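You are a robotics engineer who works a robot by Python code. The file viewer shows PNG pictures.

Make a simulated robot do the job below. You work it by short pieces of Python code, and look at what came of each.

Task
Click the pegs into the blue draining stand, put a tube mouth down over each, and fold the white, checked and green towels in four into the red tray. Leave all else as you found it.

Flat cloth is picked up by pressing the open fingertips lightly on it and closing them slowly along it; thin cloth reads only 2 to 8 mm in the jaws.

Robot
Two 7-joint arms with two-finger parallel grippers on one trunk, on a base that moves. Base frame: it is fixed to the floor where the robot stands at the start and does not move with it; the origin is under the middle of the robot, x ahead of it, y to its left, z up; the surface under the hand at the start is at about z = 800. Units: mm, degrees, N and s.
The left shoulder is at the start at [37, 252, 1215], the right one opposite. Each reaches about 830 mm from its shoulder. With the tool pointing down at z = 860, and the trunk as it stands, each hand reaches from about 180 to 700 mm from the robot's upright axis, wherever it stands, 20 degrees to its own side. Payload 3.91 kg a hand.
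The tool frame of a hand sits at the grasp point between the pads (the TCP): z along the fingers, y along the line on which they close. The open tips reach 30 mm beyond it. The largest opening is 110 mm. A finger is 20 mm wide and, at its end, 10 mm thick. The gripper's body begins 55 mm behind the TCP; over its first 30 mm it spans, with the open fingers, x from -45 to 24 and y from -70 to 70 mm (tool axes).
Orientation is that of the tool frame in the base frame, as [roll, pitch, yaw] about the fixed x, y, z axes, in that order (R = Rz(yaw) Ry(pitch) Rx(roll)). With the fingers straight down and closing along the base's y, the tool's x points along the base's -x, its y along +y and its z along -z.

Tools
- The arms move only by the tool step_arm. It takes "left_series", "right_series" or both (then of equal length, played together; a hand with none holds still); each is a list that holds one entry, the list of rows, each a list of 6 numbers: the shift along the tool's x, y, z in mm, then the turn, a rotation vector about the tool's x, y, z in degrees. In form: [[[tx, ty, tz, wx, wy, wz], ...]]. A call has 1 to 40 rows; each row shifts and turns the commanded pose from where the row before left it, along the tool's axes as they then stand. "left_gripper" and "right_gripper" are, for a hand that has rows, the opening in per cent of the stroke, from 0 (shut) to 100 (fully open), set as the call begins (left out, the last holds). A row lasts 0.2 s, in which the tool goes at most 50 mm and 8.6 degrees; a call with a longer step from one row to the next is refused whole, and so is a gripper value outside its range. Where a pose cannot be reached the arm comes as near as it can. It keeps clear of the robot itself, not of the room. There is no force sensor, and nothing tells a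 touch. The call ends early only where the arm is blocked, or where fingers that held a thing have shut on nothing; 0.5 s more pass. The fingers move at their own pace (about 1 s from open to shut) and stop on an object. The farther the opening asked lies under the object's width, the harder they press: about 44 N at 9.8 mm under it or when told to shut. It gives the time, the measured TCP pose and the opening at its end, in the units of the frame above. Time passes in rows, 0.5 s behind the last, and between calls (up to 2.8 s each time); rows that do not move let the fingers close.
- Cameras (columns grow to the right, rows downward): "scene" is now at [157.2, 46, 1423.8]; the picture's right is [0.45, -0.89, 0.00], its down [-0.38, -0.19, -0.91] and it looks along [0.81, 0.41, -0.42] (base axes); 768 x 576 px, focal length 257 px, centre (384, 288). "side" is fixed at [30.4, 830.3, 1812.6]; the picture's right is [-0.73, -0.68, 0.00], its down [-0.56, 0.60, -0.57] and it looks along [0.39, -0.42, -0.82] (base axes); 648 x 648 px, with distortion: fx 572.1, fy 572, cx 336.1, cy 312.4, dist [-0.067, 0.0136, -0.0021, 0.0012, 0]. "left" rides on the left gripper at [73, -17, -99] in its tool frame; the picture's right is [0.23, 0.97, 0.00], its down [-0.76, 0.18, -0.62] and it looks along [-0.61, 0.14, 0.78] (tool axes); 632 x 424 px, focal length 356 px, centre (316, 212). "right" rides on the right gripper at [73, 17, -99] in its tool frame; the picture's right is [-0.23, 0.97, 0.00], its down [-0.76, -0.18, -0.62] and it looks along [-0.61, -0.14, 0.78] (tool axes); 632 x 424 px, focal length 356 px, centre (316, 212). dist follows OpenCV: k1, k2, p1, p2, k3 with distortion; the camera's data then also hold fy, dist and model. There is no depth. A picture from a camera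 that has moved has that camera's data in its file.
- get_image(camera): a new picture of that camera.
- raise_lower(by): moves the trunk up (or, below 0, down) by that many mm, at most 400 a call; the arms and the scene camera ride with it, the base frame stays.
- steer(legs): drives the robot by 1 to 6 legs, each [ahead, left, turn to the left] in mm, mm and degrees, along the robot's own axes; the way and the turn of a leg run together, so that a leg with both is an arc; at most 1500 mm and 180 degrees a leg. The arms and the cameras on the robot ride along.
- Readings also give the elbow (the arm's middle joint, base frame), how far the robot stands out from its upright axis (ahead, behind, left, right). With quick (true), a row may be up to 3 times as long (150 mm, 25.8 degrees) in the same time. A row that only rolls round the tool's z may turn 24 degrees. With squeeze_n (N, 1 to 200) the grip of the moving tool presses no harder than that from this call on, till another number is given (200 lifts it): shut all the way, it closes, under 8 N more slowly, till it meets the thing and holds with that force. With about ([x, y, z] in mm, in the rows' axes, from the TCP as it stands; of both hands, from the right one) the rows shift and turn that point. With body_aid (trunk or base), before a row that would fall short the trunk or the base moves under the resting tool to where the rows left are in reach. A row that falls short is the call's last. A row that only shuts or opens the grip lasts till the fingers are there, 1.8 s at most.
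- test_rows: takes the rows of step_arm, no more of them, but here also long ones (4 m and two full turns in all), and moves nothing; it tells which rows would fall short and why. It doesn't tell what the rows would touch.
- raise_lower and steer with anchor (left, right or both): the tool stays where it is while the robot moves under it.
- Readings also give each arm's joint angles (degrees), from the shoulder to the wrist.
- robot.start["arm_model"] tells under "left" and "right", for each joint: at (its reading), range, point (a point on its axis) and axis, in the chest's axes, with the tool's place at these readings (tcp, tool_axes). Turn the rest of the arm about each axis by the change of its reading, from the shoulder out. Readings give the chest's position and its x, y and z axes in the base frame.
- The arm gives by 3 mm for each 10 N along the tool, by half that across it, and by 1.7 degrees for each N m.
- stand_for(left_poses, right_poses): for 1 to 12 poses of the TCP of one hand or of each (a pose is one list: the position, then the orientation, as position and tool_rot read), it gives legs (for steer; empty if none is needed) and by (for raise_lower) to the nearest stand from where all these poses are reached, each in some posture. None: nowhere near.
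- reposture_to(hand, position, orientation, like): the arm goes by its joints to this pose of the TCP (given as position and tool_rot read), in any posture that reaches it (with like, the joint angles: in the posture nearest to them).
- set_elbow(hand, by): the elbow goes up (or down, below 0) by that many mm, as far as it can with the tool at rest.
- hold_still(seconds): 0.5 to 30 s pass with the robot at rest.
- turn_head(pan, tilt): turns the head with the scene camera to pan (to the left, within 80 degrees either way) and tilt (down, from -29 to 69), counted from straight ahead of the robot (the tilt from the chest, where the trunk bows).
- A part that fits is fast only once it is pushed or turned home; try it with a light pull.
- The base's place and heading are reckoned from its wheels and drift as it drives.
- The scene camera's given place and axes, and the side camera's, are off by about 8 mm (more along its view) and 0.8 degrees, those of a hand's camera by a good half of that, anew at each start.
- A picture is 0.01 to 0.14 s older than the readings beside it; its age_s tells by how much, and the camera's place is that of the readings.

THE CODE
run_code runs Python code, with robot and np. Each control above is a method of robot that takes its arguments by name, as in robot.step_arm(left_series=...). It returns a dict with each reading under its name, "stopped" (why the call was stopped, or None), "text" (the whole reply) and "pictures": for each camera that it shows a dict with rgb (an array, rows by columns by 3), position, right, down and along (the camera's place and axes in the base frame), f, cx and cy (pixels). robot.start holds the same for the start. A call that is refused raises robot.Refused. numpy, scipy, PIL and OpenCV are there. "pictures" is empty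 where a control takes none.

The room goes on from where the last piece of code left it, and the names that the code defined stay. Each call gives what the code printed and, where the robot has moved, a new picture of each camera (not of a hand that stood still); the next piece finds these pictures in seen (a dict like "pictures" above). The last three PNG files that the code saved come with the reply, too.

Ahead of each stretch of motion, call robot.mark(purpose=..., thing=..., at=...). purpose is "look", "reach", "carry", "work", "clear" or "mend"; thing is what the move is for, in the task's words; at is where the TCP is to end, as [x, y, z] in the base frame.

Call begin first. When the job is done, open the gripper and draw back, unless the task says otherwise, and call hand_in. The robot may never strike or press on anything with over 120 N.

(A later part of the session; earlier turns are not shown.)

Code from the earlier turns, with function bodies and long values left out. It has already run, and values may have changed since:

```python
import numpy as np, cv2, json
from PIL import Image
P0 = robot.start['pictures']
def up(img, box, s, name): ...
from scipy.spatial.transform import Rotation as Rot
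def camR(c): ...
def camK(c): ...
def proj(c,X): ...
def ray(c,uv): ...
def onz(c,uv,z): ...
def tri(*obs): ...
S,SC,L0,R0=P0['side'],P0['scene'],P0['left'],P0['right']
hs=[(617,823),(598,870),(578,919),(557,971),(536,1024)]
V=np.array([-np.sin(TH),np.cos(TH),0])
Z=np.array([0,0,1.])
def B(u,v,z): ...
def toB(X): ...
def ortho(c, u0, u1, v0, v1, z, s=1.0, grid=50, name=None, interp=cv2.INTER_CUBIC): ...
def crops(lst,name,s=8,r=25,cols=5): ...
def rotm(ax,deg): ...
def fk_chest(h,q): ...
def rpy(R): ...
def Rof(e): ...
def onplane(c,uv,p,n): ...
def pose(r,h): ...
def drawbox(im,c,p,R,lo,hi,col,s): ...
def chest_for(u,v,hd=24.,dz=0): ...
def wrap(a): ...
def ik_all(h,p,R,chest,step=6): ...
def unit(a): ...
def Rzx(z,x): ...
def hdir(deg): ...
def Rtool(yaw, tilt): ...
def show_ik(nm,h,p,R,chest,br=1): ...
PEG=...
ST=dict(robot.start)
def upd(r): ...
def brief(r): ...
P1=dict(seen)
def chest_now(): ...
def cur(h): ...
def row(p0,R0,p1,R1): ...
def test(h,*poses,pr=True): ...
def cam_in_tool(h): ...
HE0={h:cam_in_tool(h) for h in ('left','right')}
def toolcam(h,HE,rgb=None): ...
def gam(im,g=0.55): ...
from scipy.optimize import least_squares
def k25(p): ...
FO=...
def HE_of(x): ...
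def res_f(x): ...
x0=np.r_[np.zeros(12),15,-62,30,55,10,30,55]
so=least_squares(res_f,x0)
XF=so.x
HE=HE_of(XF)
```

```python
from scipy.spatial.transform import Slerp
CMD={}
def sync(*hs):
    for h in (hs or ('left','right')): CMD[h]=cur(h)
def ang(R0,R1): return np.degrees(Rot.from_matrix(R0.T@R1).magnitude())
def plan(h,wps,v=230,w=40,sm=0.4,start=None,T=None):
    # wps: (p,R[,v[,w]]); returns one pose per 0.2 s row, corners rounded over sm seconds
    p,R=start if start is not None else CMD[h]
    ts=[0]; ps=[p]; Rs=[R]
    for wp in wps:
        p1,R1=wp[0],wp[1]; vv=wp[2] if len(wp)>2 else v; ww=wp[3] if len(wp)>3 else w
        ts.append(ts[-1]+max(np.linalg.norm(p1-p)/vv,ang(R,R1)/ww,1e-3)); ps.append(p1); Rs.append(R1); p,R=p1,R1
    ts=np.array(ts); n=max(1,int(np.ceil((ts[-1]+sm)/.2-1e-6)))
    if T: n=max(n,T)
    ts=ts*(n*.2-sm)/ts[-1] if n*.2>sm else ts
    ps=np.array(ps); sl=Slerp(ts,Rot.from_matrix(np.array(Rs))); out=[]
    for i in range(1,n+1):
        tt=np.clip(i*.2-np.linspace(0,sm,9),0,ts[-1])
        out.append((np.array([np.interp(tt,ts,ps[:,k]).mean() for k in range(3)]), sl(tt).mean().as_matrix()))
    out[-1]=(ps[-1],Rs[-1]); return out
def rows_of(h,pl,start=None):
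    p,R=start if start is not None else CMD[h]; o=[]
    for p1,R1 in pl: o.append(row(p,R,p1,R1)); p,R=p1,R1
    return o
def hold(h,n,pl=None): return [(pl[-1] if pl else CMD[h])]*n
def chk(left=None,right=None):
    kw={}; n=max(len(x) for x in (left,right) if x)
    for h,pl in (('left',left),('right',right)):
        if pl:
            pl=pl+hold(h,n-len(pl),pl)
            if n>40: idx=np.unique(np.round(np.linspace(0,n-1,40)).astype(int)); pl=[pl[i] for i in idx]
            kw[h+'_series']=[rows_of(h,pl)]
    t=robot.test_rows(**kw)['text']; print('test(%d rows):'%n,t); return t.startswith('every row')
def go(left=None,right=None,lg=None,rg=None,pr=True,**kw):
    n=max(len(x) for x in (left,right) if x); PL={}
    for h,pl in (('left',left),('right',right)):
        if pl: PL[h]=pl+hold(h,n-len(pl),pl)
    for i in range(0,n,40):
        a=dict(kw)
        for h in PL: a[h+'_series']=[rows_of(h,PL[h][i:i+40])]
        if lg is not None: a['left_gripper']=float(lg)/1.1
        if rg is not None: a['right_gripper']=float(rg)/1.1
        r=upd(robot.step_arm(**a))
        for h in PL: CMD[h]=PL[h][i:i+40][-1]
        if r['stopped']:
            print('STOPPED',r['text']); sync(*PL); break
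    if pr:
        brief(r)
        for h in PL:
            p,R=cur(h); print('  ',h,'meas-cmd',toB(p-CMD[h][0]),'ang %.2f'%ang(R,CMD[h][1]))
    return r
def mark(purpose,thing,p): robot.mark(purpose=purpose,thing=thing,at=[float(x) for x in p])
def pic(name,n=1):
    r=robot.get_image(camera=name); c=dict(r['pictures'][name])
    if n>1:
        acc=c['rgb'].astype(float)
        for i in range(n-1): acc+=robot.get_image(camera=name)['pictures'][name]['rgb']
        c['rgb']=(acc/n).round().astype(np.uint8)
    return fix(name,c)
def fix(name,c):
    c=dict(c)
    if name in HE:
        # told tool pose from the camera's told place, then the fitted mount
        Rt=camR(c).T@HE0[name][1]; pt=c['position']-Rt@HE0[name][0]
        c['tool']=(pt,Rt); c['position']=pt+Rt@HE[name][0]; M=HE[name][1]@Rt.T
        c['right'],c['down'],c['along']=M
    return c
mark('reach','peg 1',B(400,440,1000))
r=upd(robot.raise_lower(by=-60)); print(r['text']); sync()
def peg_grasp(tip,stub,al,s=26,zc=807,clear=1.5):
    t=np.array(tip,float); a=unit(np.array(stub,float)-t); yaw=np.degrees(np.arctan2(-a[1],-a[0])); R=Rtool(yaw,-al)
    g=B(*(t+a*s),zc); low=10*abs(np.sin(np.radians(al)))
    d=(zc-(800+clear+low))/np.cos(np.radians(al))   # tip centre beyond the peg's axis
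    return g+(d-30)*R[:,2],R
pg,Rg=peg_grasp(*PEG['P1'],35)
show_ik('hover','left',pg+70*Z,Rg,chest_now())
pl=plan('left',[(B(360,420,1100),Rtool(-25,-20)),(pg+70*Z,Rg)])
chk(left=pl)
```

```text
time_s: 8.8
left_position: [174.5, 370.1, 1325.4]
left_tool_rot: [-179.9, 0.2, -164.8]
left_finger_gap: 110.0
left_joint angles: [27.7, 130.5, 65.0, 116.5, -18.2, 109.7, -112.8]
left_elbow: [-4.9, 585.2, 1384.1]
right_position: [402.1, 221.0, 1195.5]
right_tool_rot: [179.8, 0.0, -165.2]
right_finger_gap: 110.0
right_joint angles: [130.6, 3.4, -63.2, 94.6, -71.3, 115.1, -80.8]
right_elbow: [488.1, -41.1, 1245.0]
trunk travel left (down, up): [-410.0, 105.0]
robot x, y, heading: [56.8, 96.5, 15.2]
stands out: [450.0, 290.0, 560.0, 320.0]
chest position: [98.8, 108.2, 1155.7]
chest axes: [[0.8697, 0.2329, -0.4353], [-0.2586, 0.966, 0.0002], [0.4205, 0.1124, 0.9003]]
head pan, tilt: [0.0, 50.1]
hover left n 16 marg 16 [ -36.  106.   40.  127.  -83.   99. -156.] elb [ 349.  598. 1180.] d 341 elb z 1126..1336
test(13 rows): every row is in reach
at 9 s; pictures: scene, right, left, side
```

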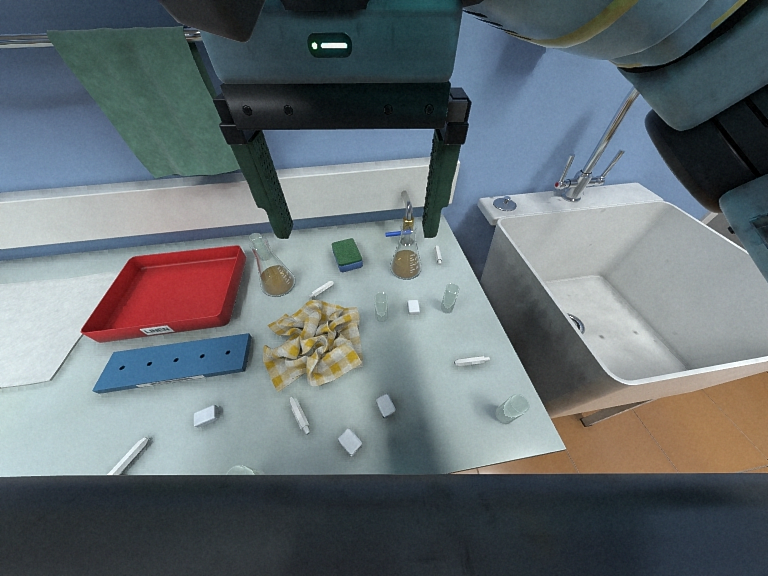

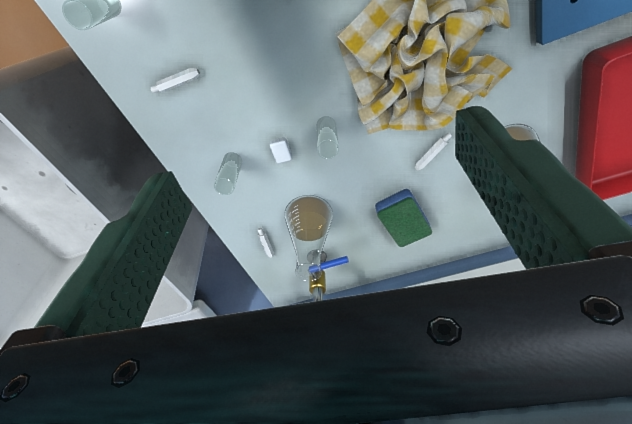

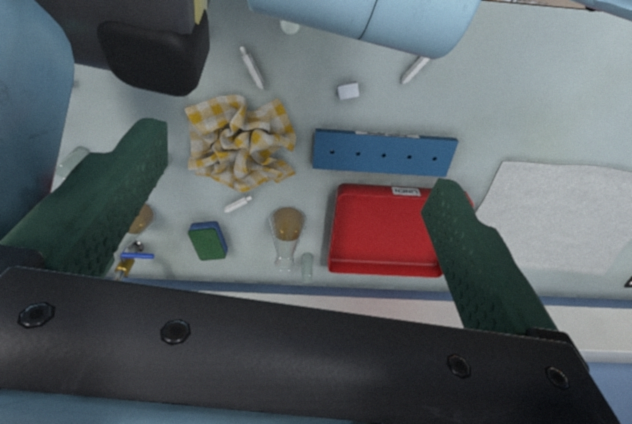

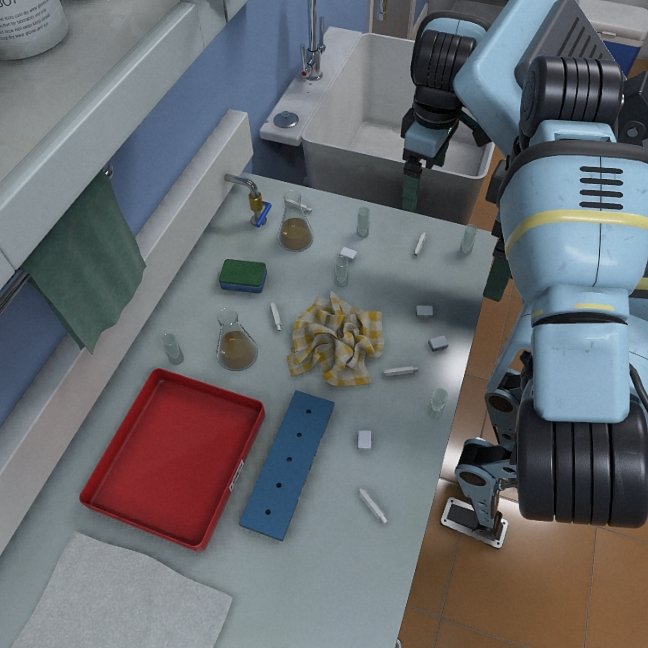

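```python
P2=dict(seen)
HOLE=[B(567,315+50.5*i,812) for i in range(5)]
def list_ik(h,p,R,ch=None,step=12):
    for m,q,el,d in ik_all(h,p,R,ch or chest_now(),step=step):
        if m>3: print('  %.0f'%m,q.round().astype(int).tolist(),toB(el).round())
al=45
pg,Rg=peg_grasp(*PEG['P1'],al); print('P1'); list_ik('left',pg,Rg)
Ri=Rtool(-10,45); pi=HOLE[4]+34*Z-22*Ri[:,2]; print('ins'); list_ik('left',pi,Ri)
pg2,Rg2=peg_grasp(*PEG['P2'],al); print('P2'); list_ik('left',pg2,Rg2)
pg4,Rg4=peg_grasp(*PEG['P4'],al); print('P4'); list_ik('left',pg4,Rg4)
test('left',(B(360,420,1100),Rtool(-25,-20)),(pg+70*Z,Rg),(pg,Rg),(pg+70*Z,Rg),(pi+40*Z,Ri),(pi,Ri),(pi+70*Z,Ri),(pg2+70*Z,Rg2),(pg2,Rg2),(pg2+70*Z,Rg2),(pi+40*Z-50*V,Ri))
```

```text
P1
  12 [109, 67, -116, 115, 92, -103, 25] [ 389.  573. 1116.]
  12 [109, 67, -116, 115, -88, 103, -155] [ 389.  573. 1116.]
  8 [127, 61, -139, 115, 98, -93, 24] [ 414.  554. 1158.]
  8 [127, 61, -139, 115, -82, 93, -156] [ 414.  554. 1158.]
  13 [-53, 119, 41, 115, 98, -93, 24] [ 414.  554. 1158.]
  13 [-53, 119, 41, 115, -82, 93, -156] [ 414.  554. 1158.]
  20 [-44, 127, 26, 115, 104, -82, 22] [ 437.  526. 1196.]
  14 [-44, 127, 26, 115, -76, 82, -158] [ 437.  526. 1196.]
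  11 [-39, 136, 15, 115, 110, -72, 19] [ 459.  489. 1228.]
  11 [-39, 136, 15, 115, -70, 72, -161] [ 459.  489. 1228.]
ins
  22 [4, 29, 41, 122, 52, -73, -15] [139. 495. 877.]
  7 [4, 29, 41, 122, -128, 73, 165] [139. 495. 877.]
  22 [-3, 37, 39, 122, 55, -65, -8] [122. 534. 913.]
  22 [-12, 45, 38, 122, 57, -56, -1] [115. 568. 956.]
  22 [-21, 53, 39, 122, 57, -47, 7] [ 116.  597. 1003.]
  6 [159, 127, -141, 122, 57, -47, 7] [ 116.  597. 1003.]
  22 [-33, 61, 42, 122, 55, -37, 16] [ 126.  619. 1053.]
  8 [-33, 61, 42, 122, -125, 37, -164] [ 126.  619. 1053.]
  9 [147, 119, -138, 122, 55, -37, 16] [ 126.  619. 1053.]
  8 [147, 119, -138, 122, -125, 37, -164] [ 126.  619. 1053.]
  16 [-50, 68, 51, 122, 51, -29, 28] [ 144.  633. 1103.]
  16 [-50, 68, 51, 122, -129, 29, -152] [ 144.  633. 1103.]
  18 [130, 112, -129, 122, 51, -29, 28] [ 144.  633. 1103.]
  18 [130, 112, -129, 122, -129, 29, -152] [ 144.  633. 1103.]
  22 [104, 107, -111, 122, 39, -21, 46] [ 171.  638. 1151.]
  22 [104, 107, -111, 122, -141, 21, -134] [ 171.  638. 1151.]
  22 [68, 106, -83, 122, 15, -16, 77] [ 203.  635. 1196.]
  22 [36, 109, -59, 122, -18, -16, 117] [ 241.  624. 1235.]
  22 [15, 116, -46, 122, -41, -22, 146] [ 283.  604. 1266.]
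  22 [15, 116, -46, 122, 139, 22, -34] [ 283.  604. 1266.]
  9 [1, 123, -40, 122, -51, -30, 163] [ 326.  577. 1288.]
  22 [1, 123, -40, 122, 129, 30, -17] [ 326.  577. 1288.]
  16 [-9, 131, -38, 122, 124, 38, -5] [ 368.  544. 1300.]
  5 [162, 41, 142, 122, 123, 48, 3] [ 409.  506. 1302.]
  8 [-18, 139, -38, 122, 123, 48, 3] [ 409.  506. 1302.]
  7 [154, 33, 140, 122, 123, 57, 11] [ 445.  466. 1293.]
  10 [146, 26, 137, 122, -55, -66, -162] [ 477.  424. 1275.]
  10 [146, 26, 137, 122, 125, 66, 18] [ 477.  424. 1275.]
  13 [138, 18, 134, 122, -52, -74, -155] [ 501.  383. 1247.]
  13 [138, 18, 134, 122, 128, 74, 25] [ 501.  383. 1247.]
  18 [131, 12, 129, 122, -48, -83, -148] [ 517.  344. 1211.]
  18 [131, 12, 129, 122, 132, 83, 32] [ 517.  344. 1211.]
  22 [122, 6, 124, 122, -44, -90, -141] [ 525.  310. 1168.]
  22 [122, 6, 124, 122, 136, 90, 39] [ 525.  310. 1168.]
  17 [114, 0, 118, 122, -38, -98, -132] [ 524.  281. 1121.]
  17 [114, 0, 118, 122, 142, 98, 48] [ 524.  281. 1121.]
  11 [105, -4, 111, 122, -31, -104, -123] [ 514.  259. 1071.]
  11 [105, -4, 111, 122, 149, 104, 57] [ 514.  259. 1071.]
  6 [95, -7, 104, 122, -23, -109, -113] [ 495.  245. 1021.]
  6 [95, -7, 104, 122, 157, 109, 67] [ 495.  245. 1021.]
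  3 [54, -6, 72, 122, 15, -112, -67] [357. 274. 858.]
  7 [45, -2, 65, 122, 24, -108, -56] [314. 301. 836.]
  7 [45, -2, 65, 122, -156, 108, 124] [314. 301. 836.]
  12 [36, 3, 59, 122, 32, -103, -46] [272. 334. 824.]
  12 [36, 3, 59, 122, -148, 103, 134] [272. 334. 824.]
  18 [28, 8, 53, 122, 39, -97, -37] [231. 372. 822.]
  18 [28, 8, 53, 122, -141, 97, 143] [231. 372. 822.]
  22 [20, 15, 48, 122, 44, -90, -29] [194. 412. 830.]
  21 [20, 15, 48, 122, -136, 90, 151] [194. 412. 830.]
  22 [12, 22, 44, 122, 49, -82, -22] [163. 454. 849.]
  14 [12, 22, 44, 122, -131, 82, 158] [163. 454. 849.]
P2
  5 [51, 35, -35, 107, 92, -110, 92] [361. 459. 903.]
  5 [51, 35, -35, 107, -88, 110, -88] [361. 459. 903.]
  15 [59, 42, -48, 107, 98, -100, 91] [382. 485. 940.]
  15 [59, 42, -48, 107, -82, 100, -89] [382. 485. 940.]
  24 [70, 48, -63, 107, 104, -91, 89] [405. 502. 981.]
  24 [70, 48, -63, 107, -76, 91, -91] [405. 502. 981.]
  34 [83, 51, -81, 107, 111, -81, 86] [ 427.  509. 1026.]
  34 [83, 51, -81, 107, -69, 81, -94] [ 427.  509. 1026.]
  37 [98, 51, -100, 107, 119, -72, 81] [ 448.  506. 1071.]
  37 [98, 51, -100, 107, -61, 72, -99] [ 448.  506. 1071.]
  30 [111, 48, -117, 107, 128, -64, 75] [ 467.  492. 1115.]
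  30 [111, 48, -117, 107, -52, 64, -105] [ 467.  492. 1115.]
  14 [122, 42, -133, 107, 139, -56, 68] [ 483.  469. 1156.]
  14 [122, 42, -133, 107, -41, 56, -112] [ 483.  469. 1156.]
  8 [-58, 138, 47, 107, 139, -56, 68] [ 483.  469. 1156.]
  8 [-58, 138, 47, 107, -41, 56, -112] [ 483.  469. 1156.]
P4
  7 [38, -16, -33, 99, 25, -85, 139] [265. 183. 844.]
  7 [38, -16, -33, 99, -155, 85, -41] [265. 183. 844.]
  14 [44, -9, -40, 99, 31, -81, 147] [300. 214. 844.]
  14 [44, -9, -40, 99, -149, 81, -33] [300. 214. 844.]
  17 [50, -3, -48, 99, 37, -76, 155] [336. 242. 852.]
  20 [50, -3, -48, 99, -143, 76, -25] [336. 242. 852.]
  9 [57, 3, -56, 99, 42, -70, 163] [373. 266. 869.]
  26 [57, 3, -56, 99, -138, 70, -17] [373. 266. 869.]
  30 [64, 7, -65, 99, -134, 63, -10] [409. 283. 894.]
  33 [73, 10, -74, 99, -130, 56, -2] [441. 294. 925.]
  35 [81, 12, -84, 99, -127, 49, 5] [470. 299. 962.]
  5 [90, 12, -94, 99, 55, -41, -167] [ 493.  296. 1003.]
  35 [90, 12, -94, 99, -125, 41, 13] [ 493.  296. 1003.]
  14 [99, 10, -104, 99, 55, -33, -158] [ 509.  286. 1045.]
  33 [99, 10, -104, 99, -125, 33, 22] [ 509.  286. 1045.]
  26 [108, 7, -113, 99, 52, -26, -146] [ 519.  269. 1088.]
  30 [108, 7, -113, 99, -128, 26, 34] [ 519.  269. 1088.]
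  25 [115, 3, -122, 99, 44, -19, -129] [ 520.  247. 1129.]
  25 [115, 3, -122, 99, -136, 19, 51] [ 520.  247. 1129.]
  16 [123, -2, -131, 99, 23, -13, -100] [ 514.  219. 1166.]
  7 [123, -2, -131, 99, -157, 13, 80] [ 514.  219. 1166.]
  9 [129, -8, -138, 99, -13, -12, -56] [ 501.  188. 1199.]
every row is in reach
at 9 s; pictures: scene, side
```

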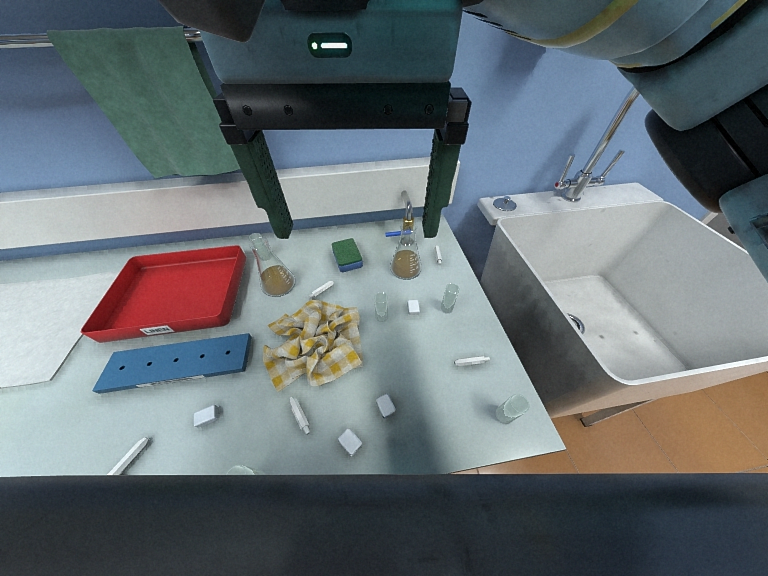

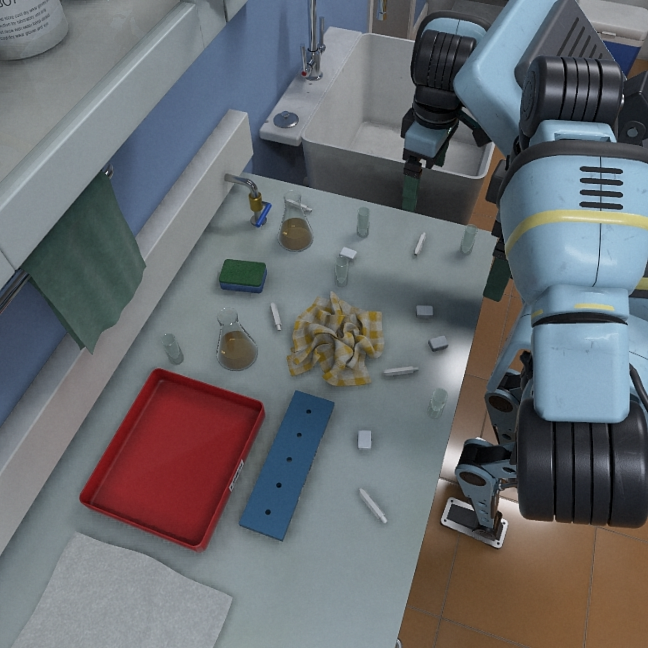

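```python
mark('reach','peg 1',pg)
pl=plan('left',[(B(370,430,1100),Rtool(-22,-22)),(pg+60*Z,Rg)])
if chk(left=pl): go(left=pl,lg=40)
```

```text
test(13 rows): every row is in reach
t=12.3 stopped=None
 left: uvz=[430.2 426.6 888.2] gap=40.3 q=[-30, 128, 20, 120, -71, 86, -160] elb=[ 420.  530. 1242.]
 right: uvz=[ 457.6   38.1 1194.6] gap=110.0 q=[130, 4, -63, 95, -71, 115, -81] elb=[ 429. -236. 1245.]
   left meas-cmd [ 0.9 -0.2 -1.6] ang 0.15
at 12 s; pictures: scene, left, side
```

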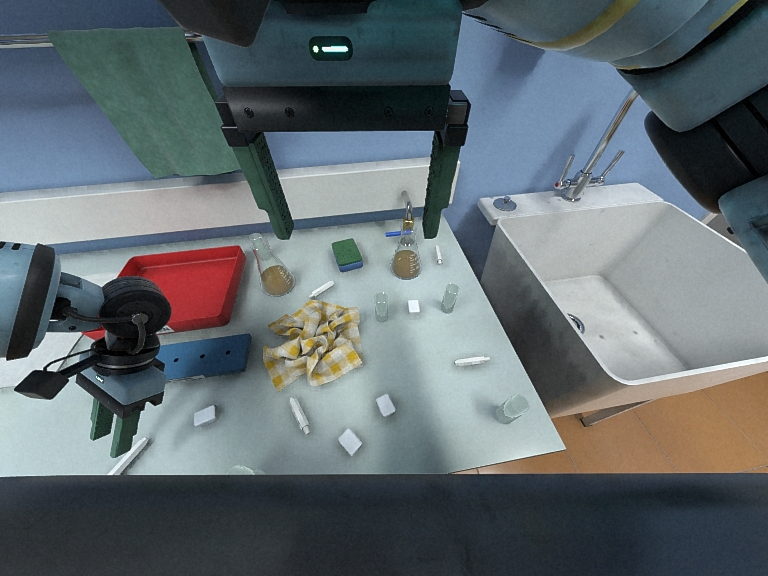

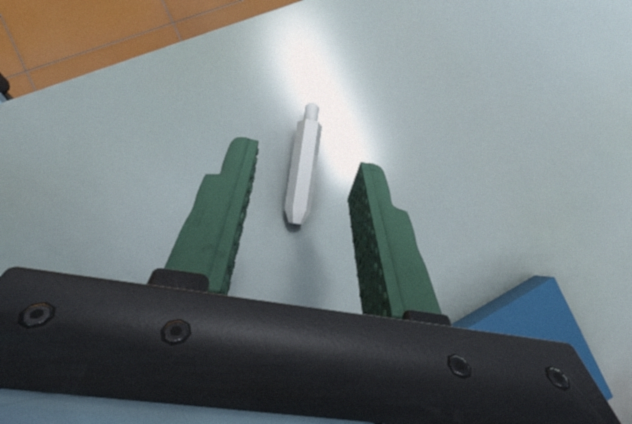

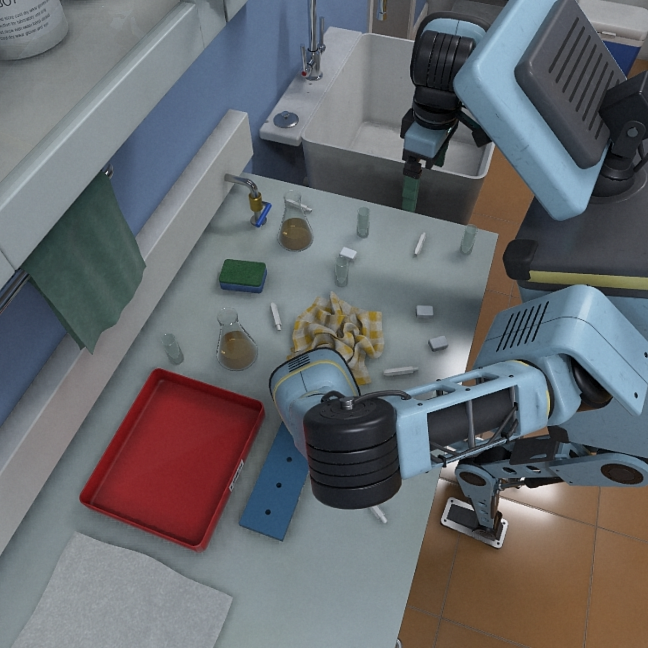

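```python
def zoom(c,box,s,name,pts=None,g=None,lines=None):
    x0,y0,x1,y1=box; im=c['rgb'][y0:y1,x0:x1]
    if g: im=gam(im,g)
    im=cv2.resize(im,None,fx=s,fy=s,interpolation=cv2.INTER_CUBIC)
    st=10 if s>=4 else (20 if s>=2.5 else 50)
    for x in range(-(-x0//st)*st,x1,st):
        X=int((x-x0+.5)*s); cv2.line(im,(X,0),(X,6),(255,0,255),1); cv2.putText(im,str(x),(X-10,18),0,.35,(255,0,255),1)
    for y in range(-(-y0//st)*st,y1,st):
        Y=int((y-y0+.5)*s); cv2.line(im,(0,Y),(6,Y),(255,0,255),1); cv2.putText(im,str(y),(8,Y+4),0,.35,(255,0,255),1)
    f=lambda X:(proj(c,X)-[x0,y0]+.5)*s
    if pts is not None:
        for q in f(np.array(pts)): cv2.drawMarker(im,tuple(q.round().astype(int)),(255,0,0),cv2.MARKER_CROSS,9,1)
    if lines is not None:
        for ln in lines: cv2.polylines(im,[(f(np.array(ln))*16).round().astype(np.int32)],False,(255,0,0),1,cv2.LINE_AA,4)
    Image.fromarray(im).save(name); return lambda X,Y:(np.array([X,Y])/s-.5+[x0,y0])
A1=pic('left',4)
pt,Rt=A1['tool']
tips=[pt+Rt@np.array([a*9.1,b*20.4,29.9]) for a in (1,-1) for b in (1,-1)]
zA=zoom(A1,(220,90,400,240),7,'a.png',pts=tips)
zB=zoom(A1,(440,260,632,424),5,'b.png')
L2=fix('left',P2['left'])
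zC=zoom(L2,(290,40,480,190),7,'c.png')
```

```text
at 12 s; pictures: a.png, b.png, c.png
```

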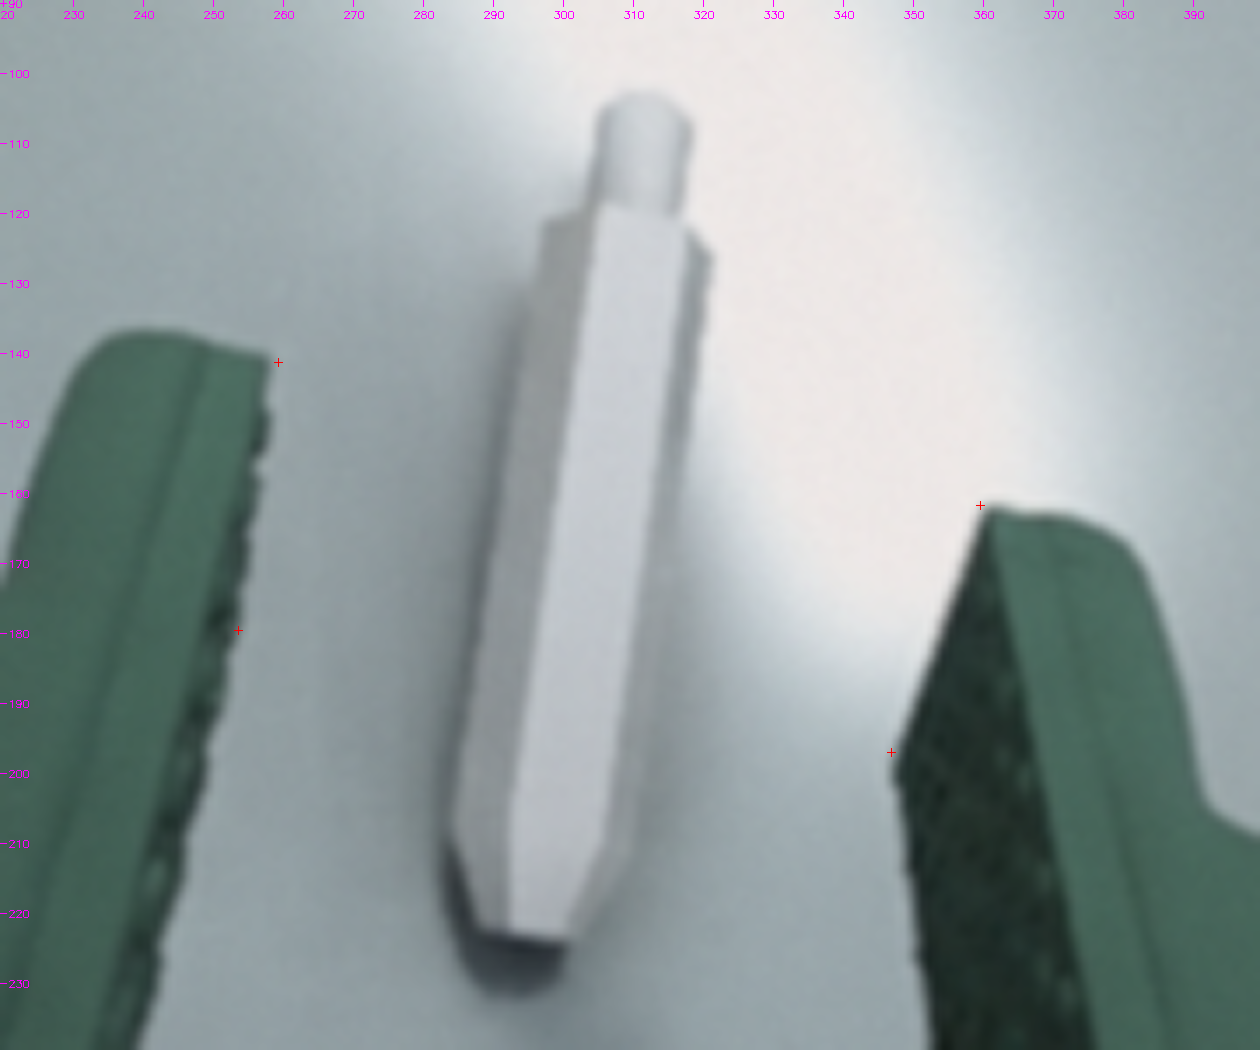

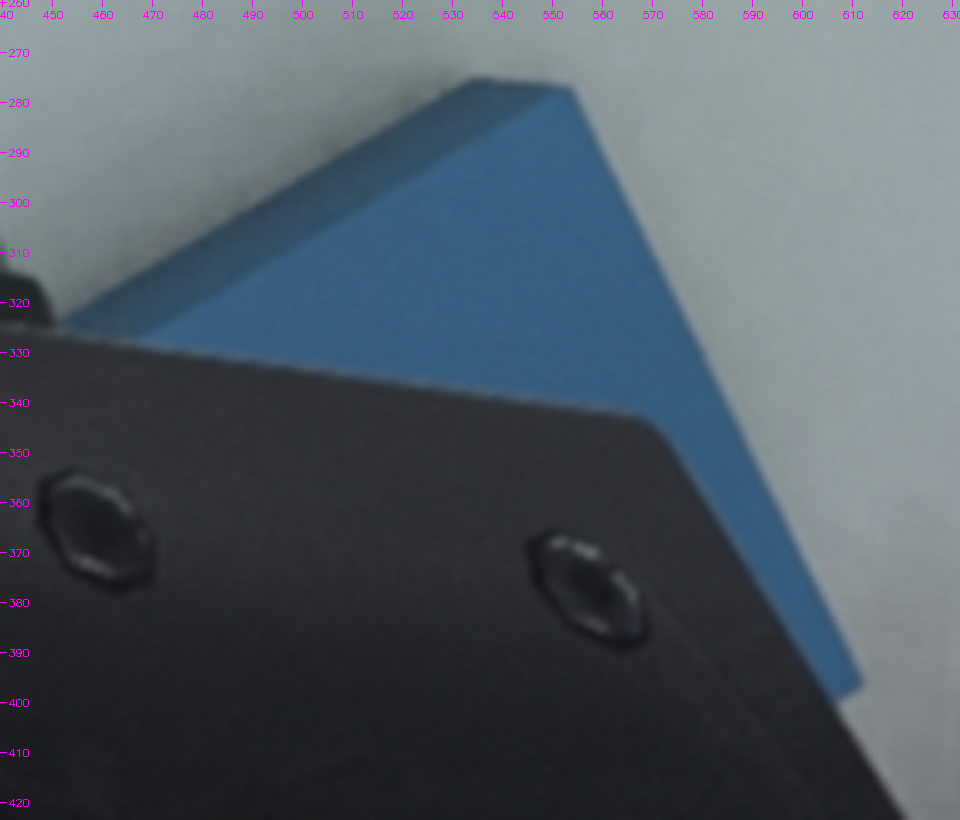

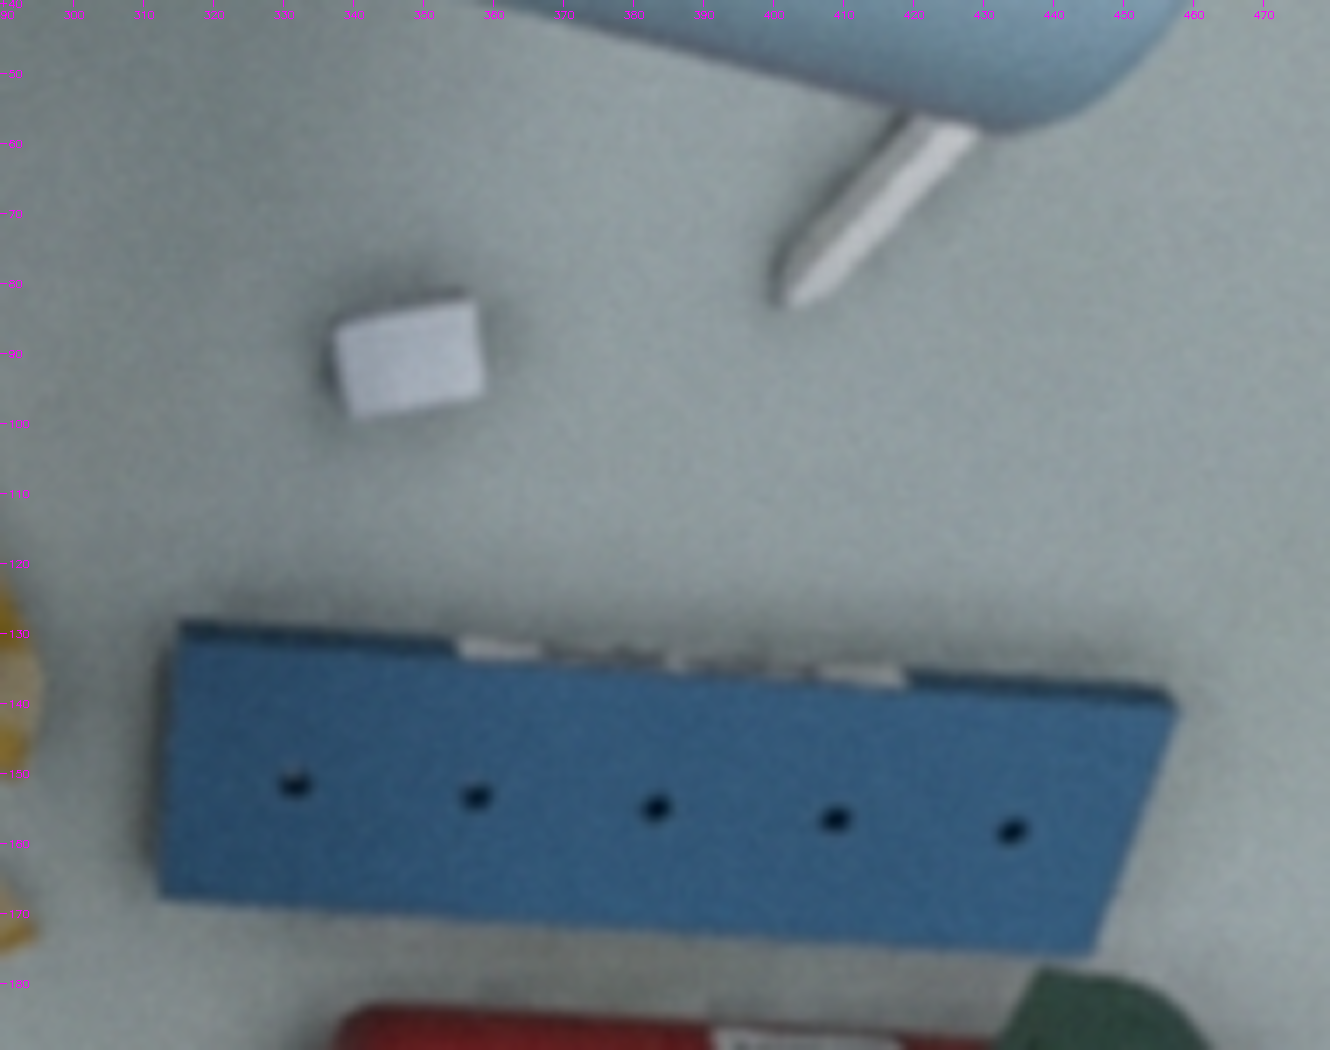

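```python
L1=fix('left',P1['left']); L0f=fix('left',P0['left'])
for nm,a,b in (('near-left top',zB(572,88),zC(1180,708)),('near-left bot',zB(476,77),zC(1168,690)),('far-left top',zB(864,682),zC(1092,956)),('tip top',zA(540,938),zC(795,303))):
    X,e=tri((A1,a),(L2,b)); print(nm,toB(X),np.round(e,1))
print('stand corner on z=815/800',toB(onz(A1,zB(572,88),815)),toB(onz(A1,zB(476,77),800)),toB(onz(A1,zB(864,682),815)))
print('side', toB(onz(S,(282.8,539.5),815)),toB(onz(S,(239.6,524.3),815)))
for z in (806,):
    e=[toB(onz(A1,zA(*p),z)) for p in ((646,122),(625,240),(521,955),(543,222),(712,257),(452,830),(628,860),(597,118),(692,130))]
    print(z,e); print('len',np.linalg.norm(e[0]-e[2]),'stub',np.linalg.norm(e[0]-e[1]),'w',np.linalg.norm(e[3]-e[4]),np.linalg.norm(e[5]-e[6]),'stub d',np.linalg.norm(e[7]-e[8]))
print(toB(A1['position']))
for p in ((295,785),(477,797),(656,808),(836,819),(1012,831)): print(toB(onz(L2,zC(*p),815)))
for a in hs: print(toB(onz(S,np.array(a)/2-.25,815)))
```

```text
near-left top [519.5 552.2 829. ] [1.2 1.2]
near-left bot [522.8 556.5 809.5] [0.1 0.1]
far-left top [594.4 551.7 830.7] [0.3 0.3]
tip top [430.2 434.5 801.8] [0.4 0.4]
stand corner on z=815/800 [527.6 563.8 815. ] [527.2 563.6 800. ] [608.3 564.5 815. ]
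side [525.9 555.  815. ] [605. 556. 815.]
806 [array([370.5, 472.6, 806. ]), array([379.2, 466.4, 806. ]), array([430.7, 432.3, 806. ]), array([375.1, 460.5, 806. ]), array([383.4, 472.7, 806. ]), array([418.9, 431.5, 806. ]), array([427.3, 443.7, 806. ]), array([368.6, 468.8, 806. ]), array([372.6, 476. , 806. ])]
len 72.47703949256372 stub 10.706211956268717 w 14.75789902426905 14.83102920498587 stub d 8.27442756089913
[ 432.5  407.2 1010.3]
[565.7 323.7 815. ]
[565.8 374.1 815. ]
[565.6 423.9 815. ]
[565.3 474.5 815. ]
[565.5 524.3 815. ]
[567.9 318.7 815. ]
[568.  369.3 815. ]
[568.1 419.7 815. ]
[568.1 470.7 815. ]
[567.7 520.2 815. ]
at 12 s; pictures: none, as the robot has not moved
```

```python
def off(h): return cur(h)[0]-CMD[h][0]
tip,stub=(430.7,432.2),(370.6,472.4)
pg,Rg=peg_grasp(tip,stub,45,s=30,zc=807.5,clear=2.0)
print(toB(pg), 'corner z',(pg+Rg@np.array([-10,0,30]))[2])
pl=plan('left',[(pg-off('left')+15*Z,Rg,150),(pg-off('left'),Rg,60)])
go(left=pl,lg=28)
A2=pic('left',4)
zA=zoom(A2,(220,90,400,290),6,'a.png')
```

```text
[424.7 436.2 830.3] corner z 802.0
t=13.7 stopped=None
 left: uvz=[425.1 436.5 831.1] gap=28.5 q=[-40, 129, 20, 115, -75, 79, -160] elb=[ 438.  522. 1210.]
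 right: uvz=[ 457.9   37.9 1194.5] gap=110.0 q=[130, 4, -63, 95, -71, 115, -81] elb=[ 429. -236. 1245.]
   left meas-cmd [ 1.3  0.1 -0.8] ang 0.21
at 14 s; pictures: scene, left, side, a.png
```

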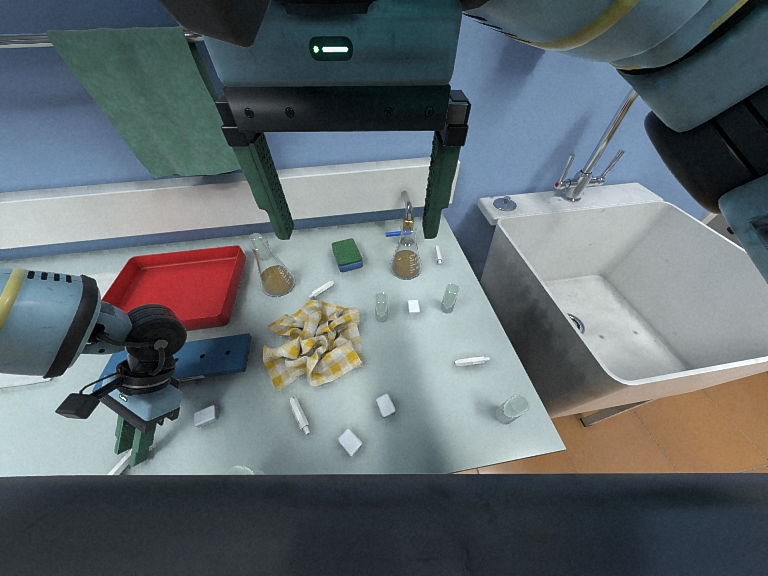

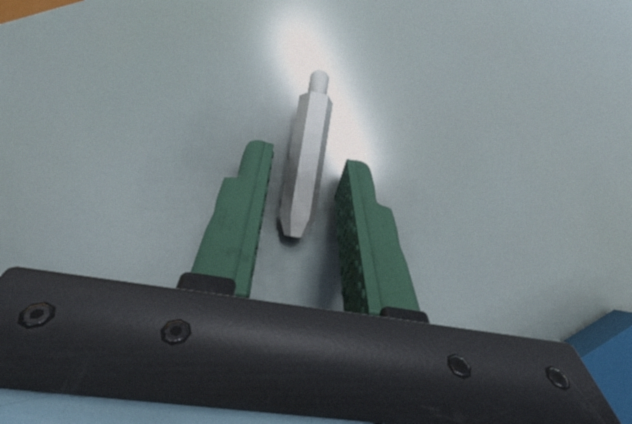

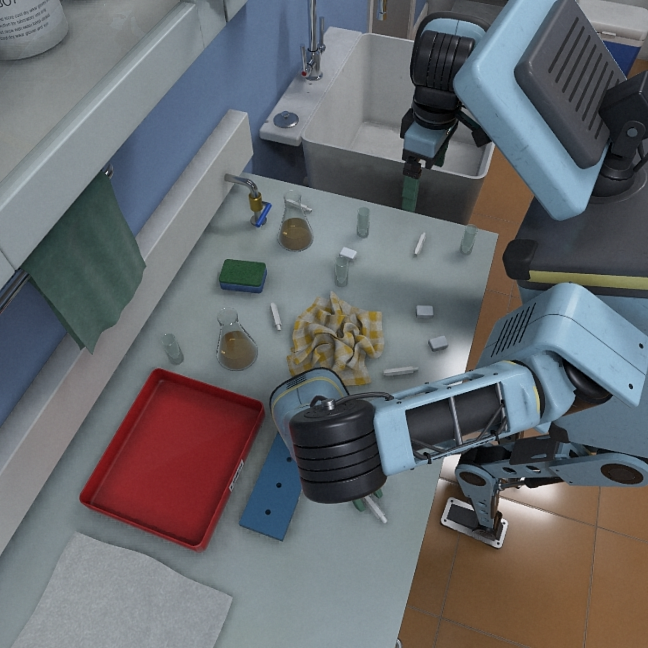

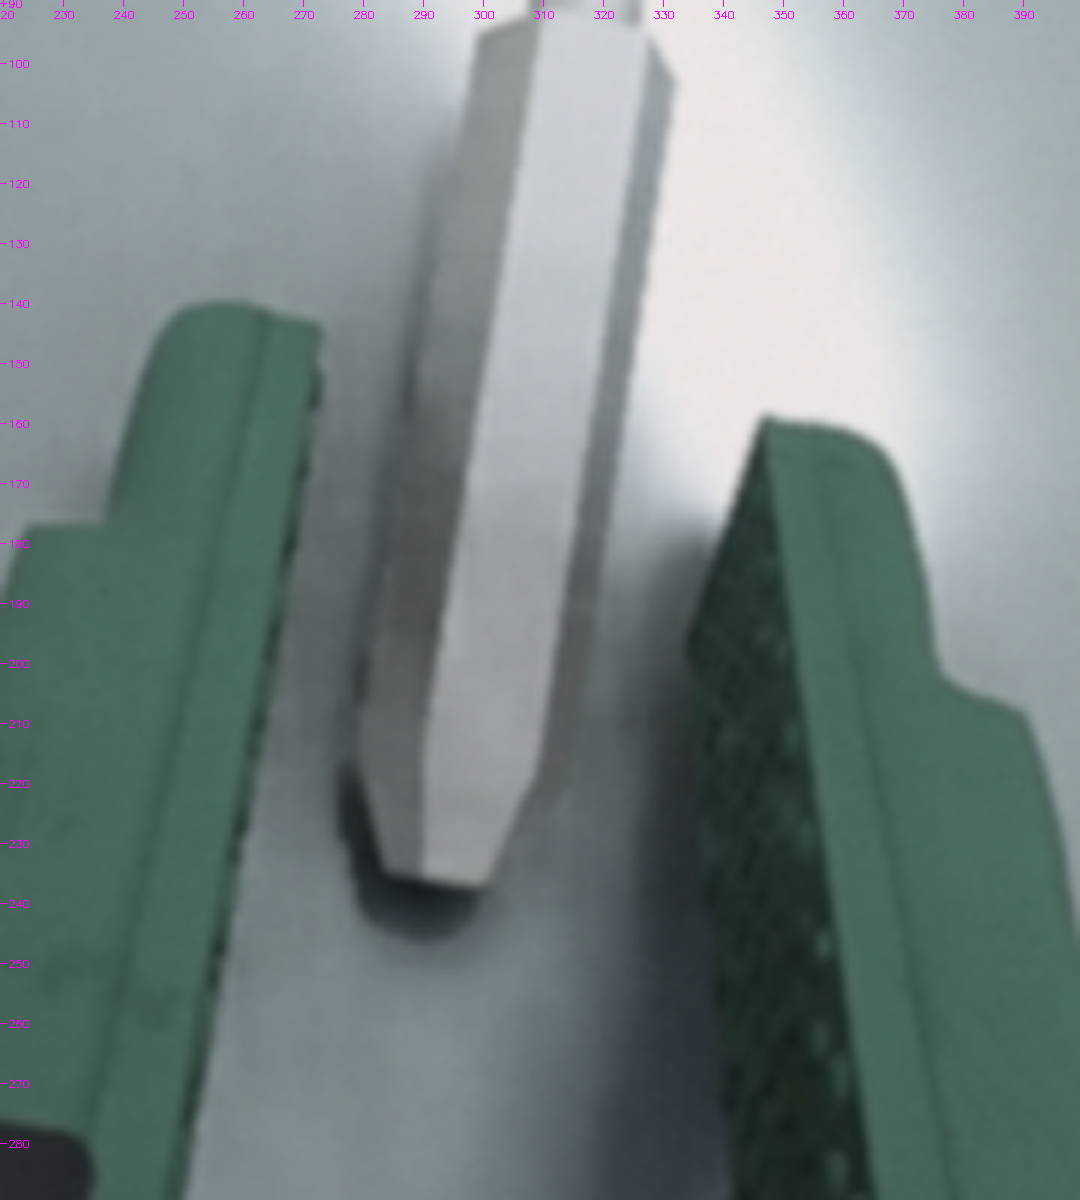

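```python
def k7(X,Y,o=(220,90),s=7): return np.array([X,Y])/s-.5+o
zA=zoom(A2,(270,60,350,130),10,'a.png')
z1=zoom(A1,(270,85,350,155),10,'b.png')
pairs={'shoulderL':(k7(543,222),k7(478,36,s=6)),'shoulderR':(k7(712,257),k7(677,78,s=6)),'tipL':(k7(511,935),k7(421,880,s=6)),'tipR':(k7(572,941),k7(489,886,s=6)),'stand':(zB(476,77),(614,310.5))}
for k,(a,b) in pairs.items(): X,e=tri((A1,a),(A2,b)); print(k,toB(X),np.round(e,2))
for z in (800,804,808,812):
    print(z,[round(float(np.linalg.norm(onz(c,(pairs['shoulderL'][i]+pairs['shoulderR'][i])/2,z)-onz(c,(pairs['tipL'][i]+pairs['tipR'][i])/2,z+3.5))),2) for i,c in enumerate((A1,A2))])
```

```text
shoulderL [374.  461.6 802.1] [0. 0.]
shoulderR [383.6 472.6 806.6] [0. 0.]
tipL [429.  430.6 818.2] [0.1 0.1]
tipR [431.3 435.3 812.9] [0.3 0.3]
stand [525.3 559.7 804.9] [0.4 0.4]
800 [62.39, 63.17]
804 [61.21, 61.53]
808 [60.03, 59.89]
812 [58.85, 58.25]
at 14 s; pictures: a.png, b.png
```

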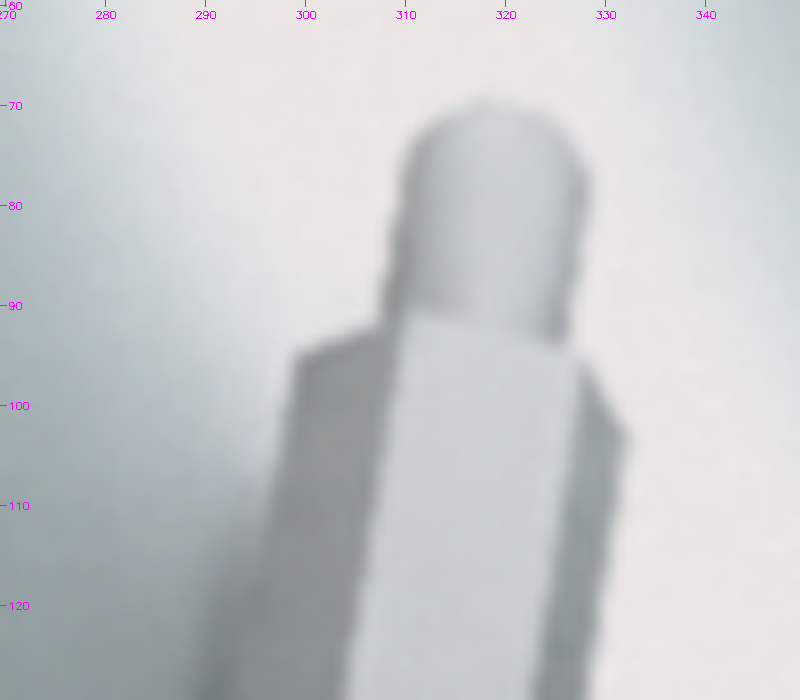

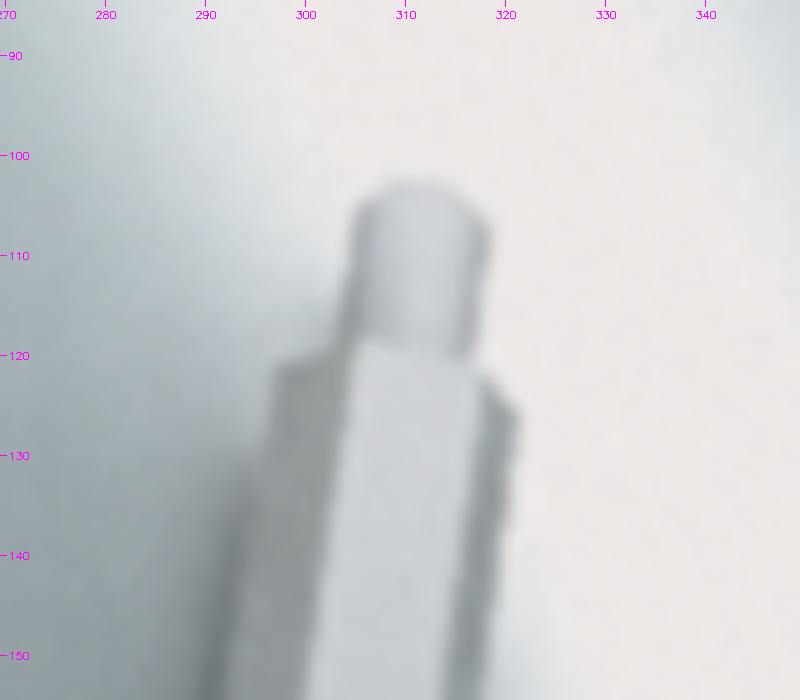

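```python
p,R=CMD['left']
go(left=[(p-1.8*Z,R)],pr=False); print(toB(off('left')))
go(left=hold('left',1),lg=0)
A3=pic('left',4)
zA=zoom(A3,(230,50,390,260),6,'a.png')
```

```text
[1.1 0.  0.5]
t=14.6 stopped=None
 left: uvz=[425.6 436.7 830.5] gap=13.6 q=[-40, 129, 20, 115, -75, 79, -160] elb=[ 439.  521. 1209.]
 right: uvz=[ 458.    37.8 1194.2] gap=110.0 q=[130, 4, -63, 95, -71, 115, -81] elb=[ 430. -236. 1245.]
   left meas-cmd [1.8 0.3 0.4] ang 0.41
at 15 s; pictures: scene, left, side, a.png
```

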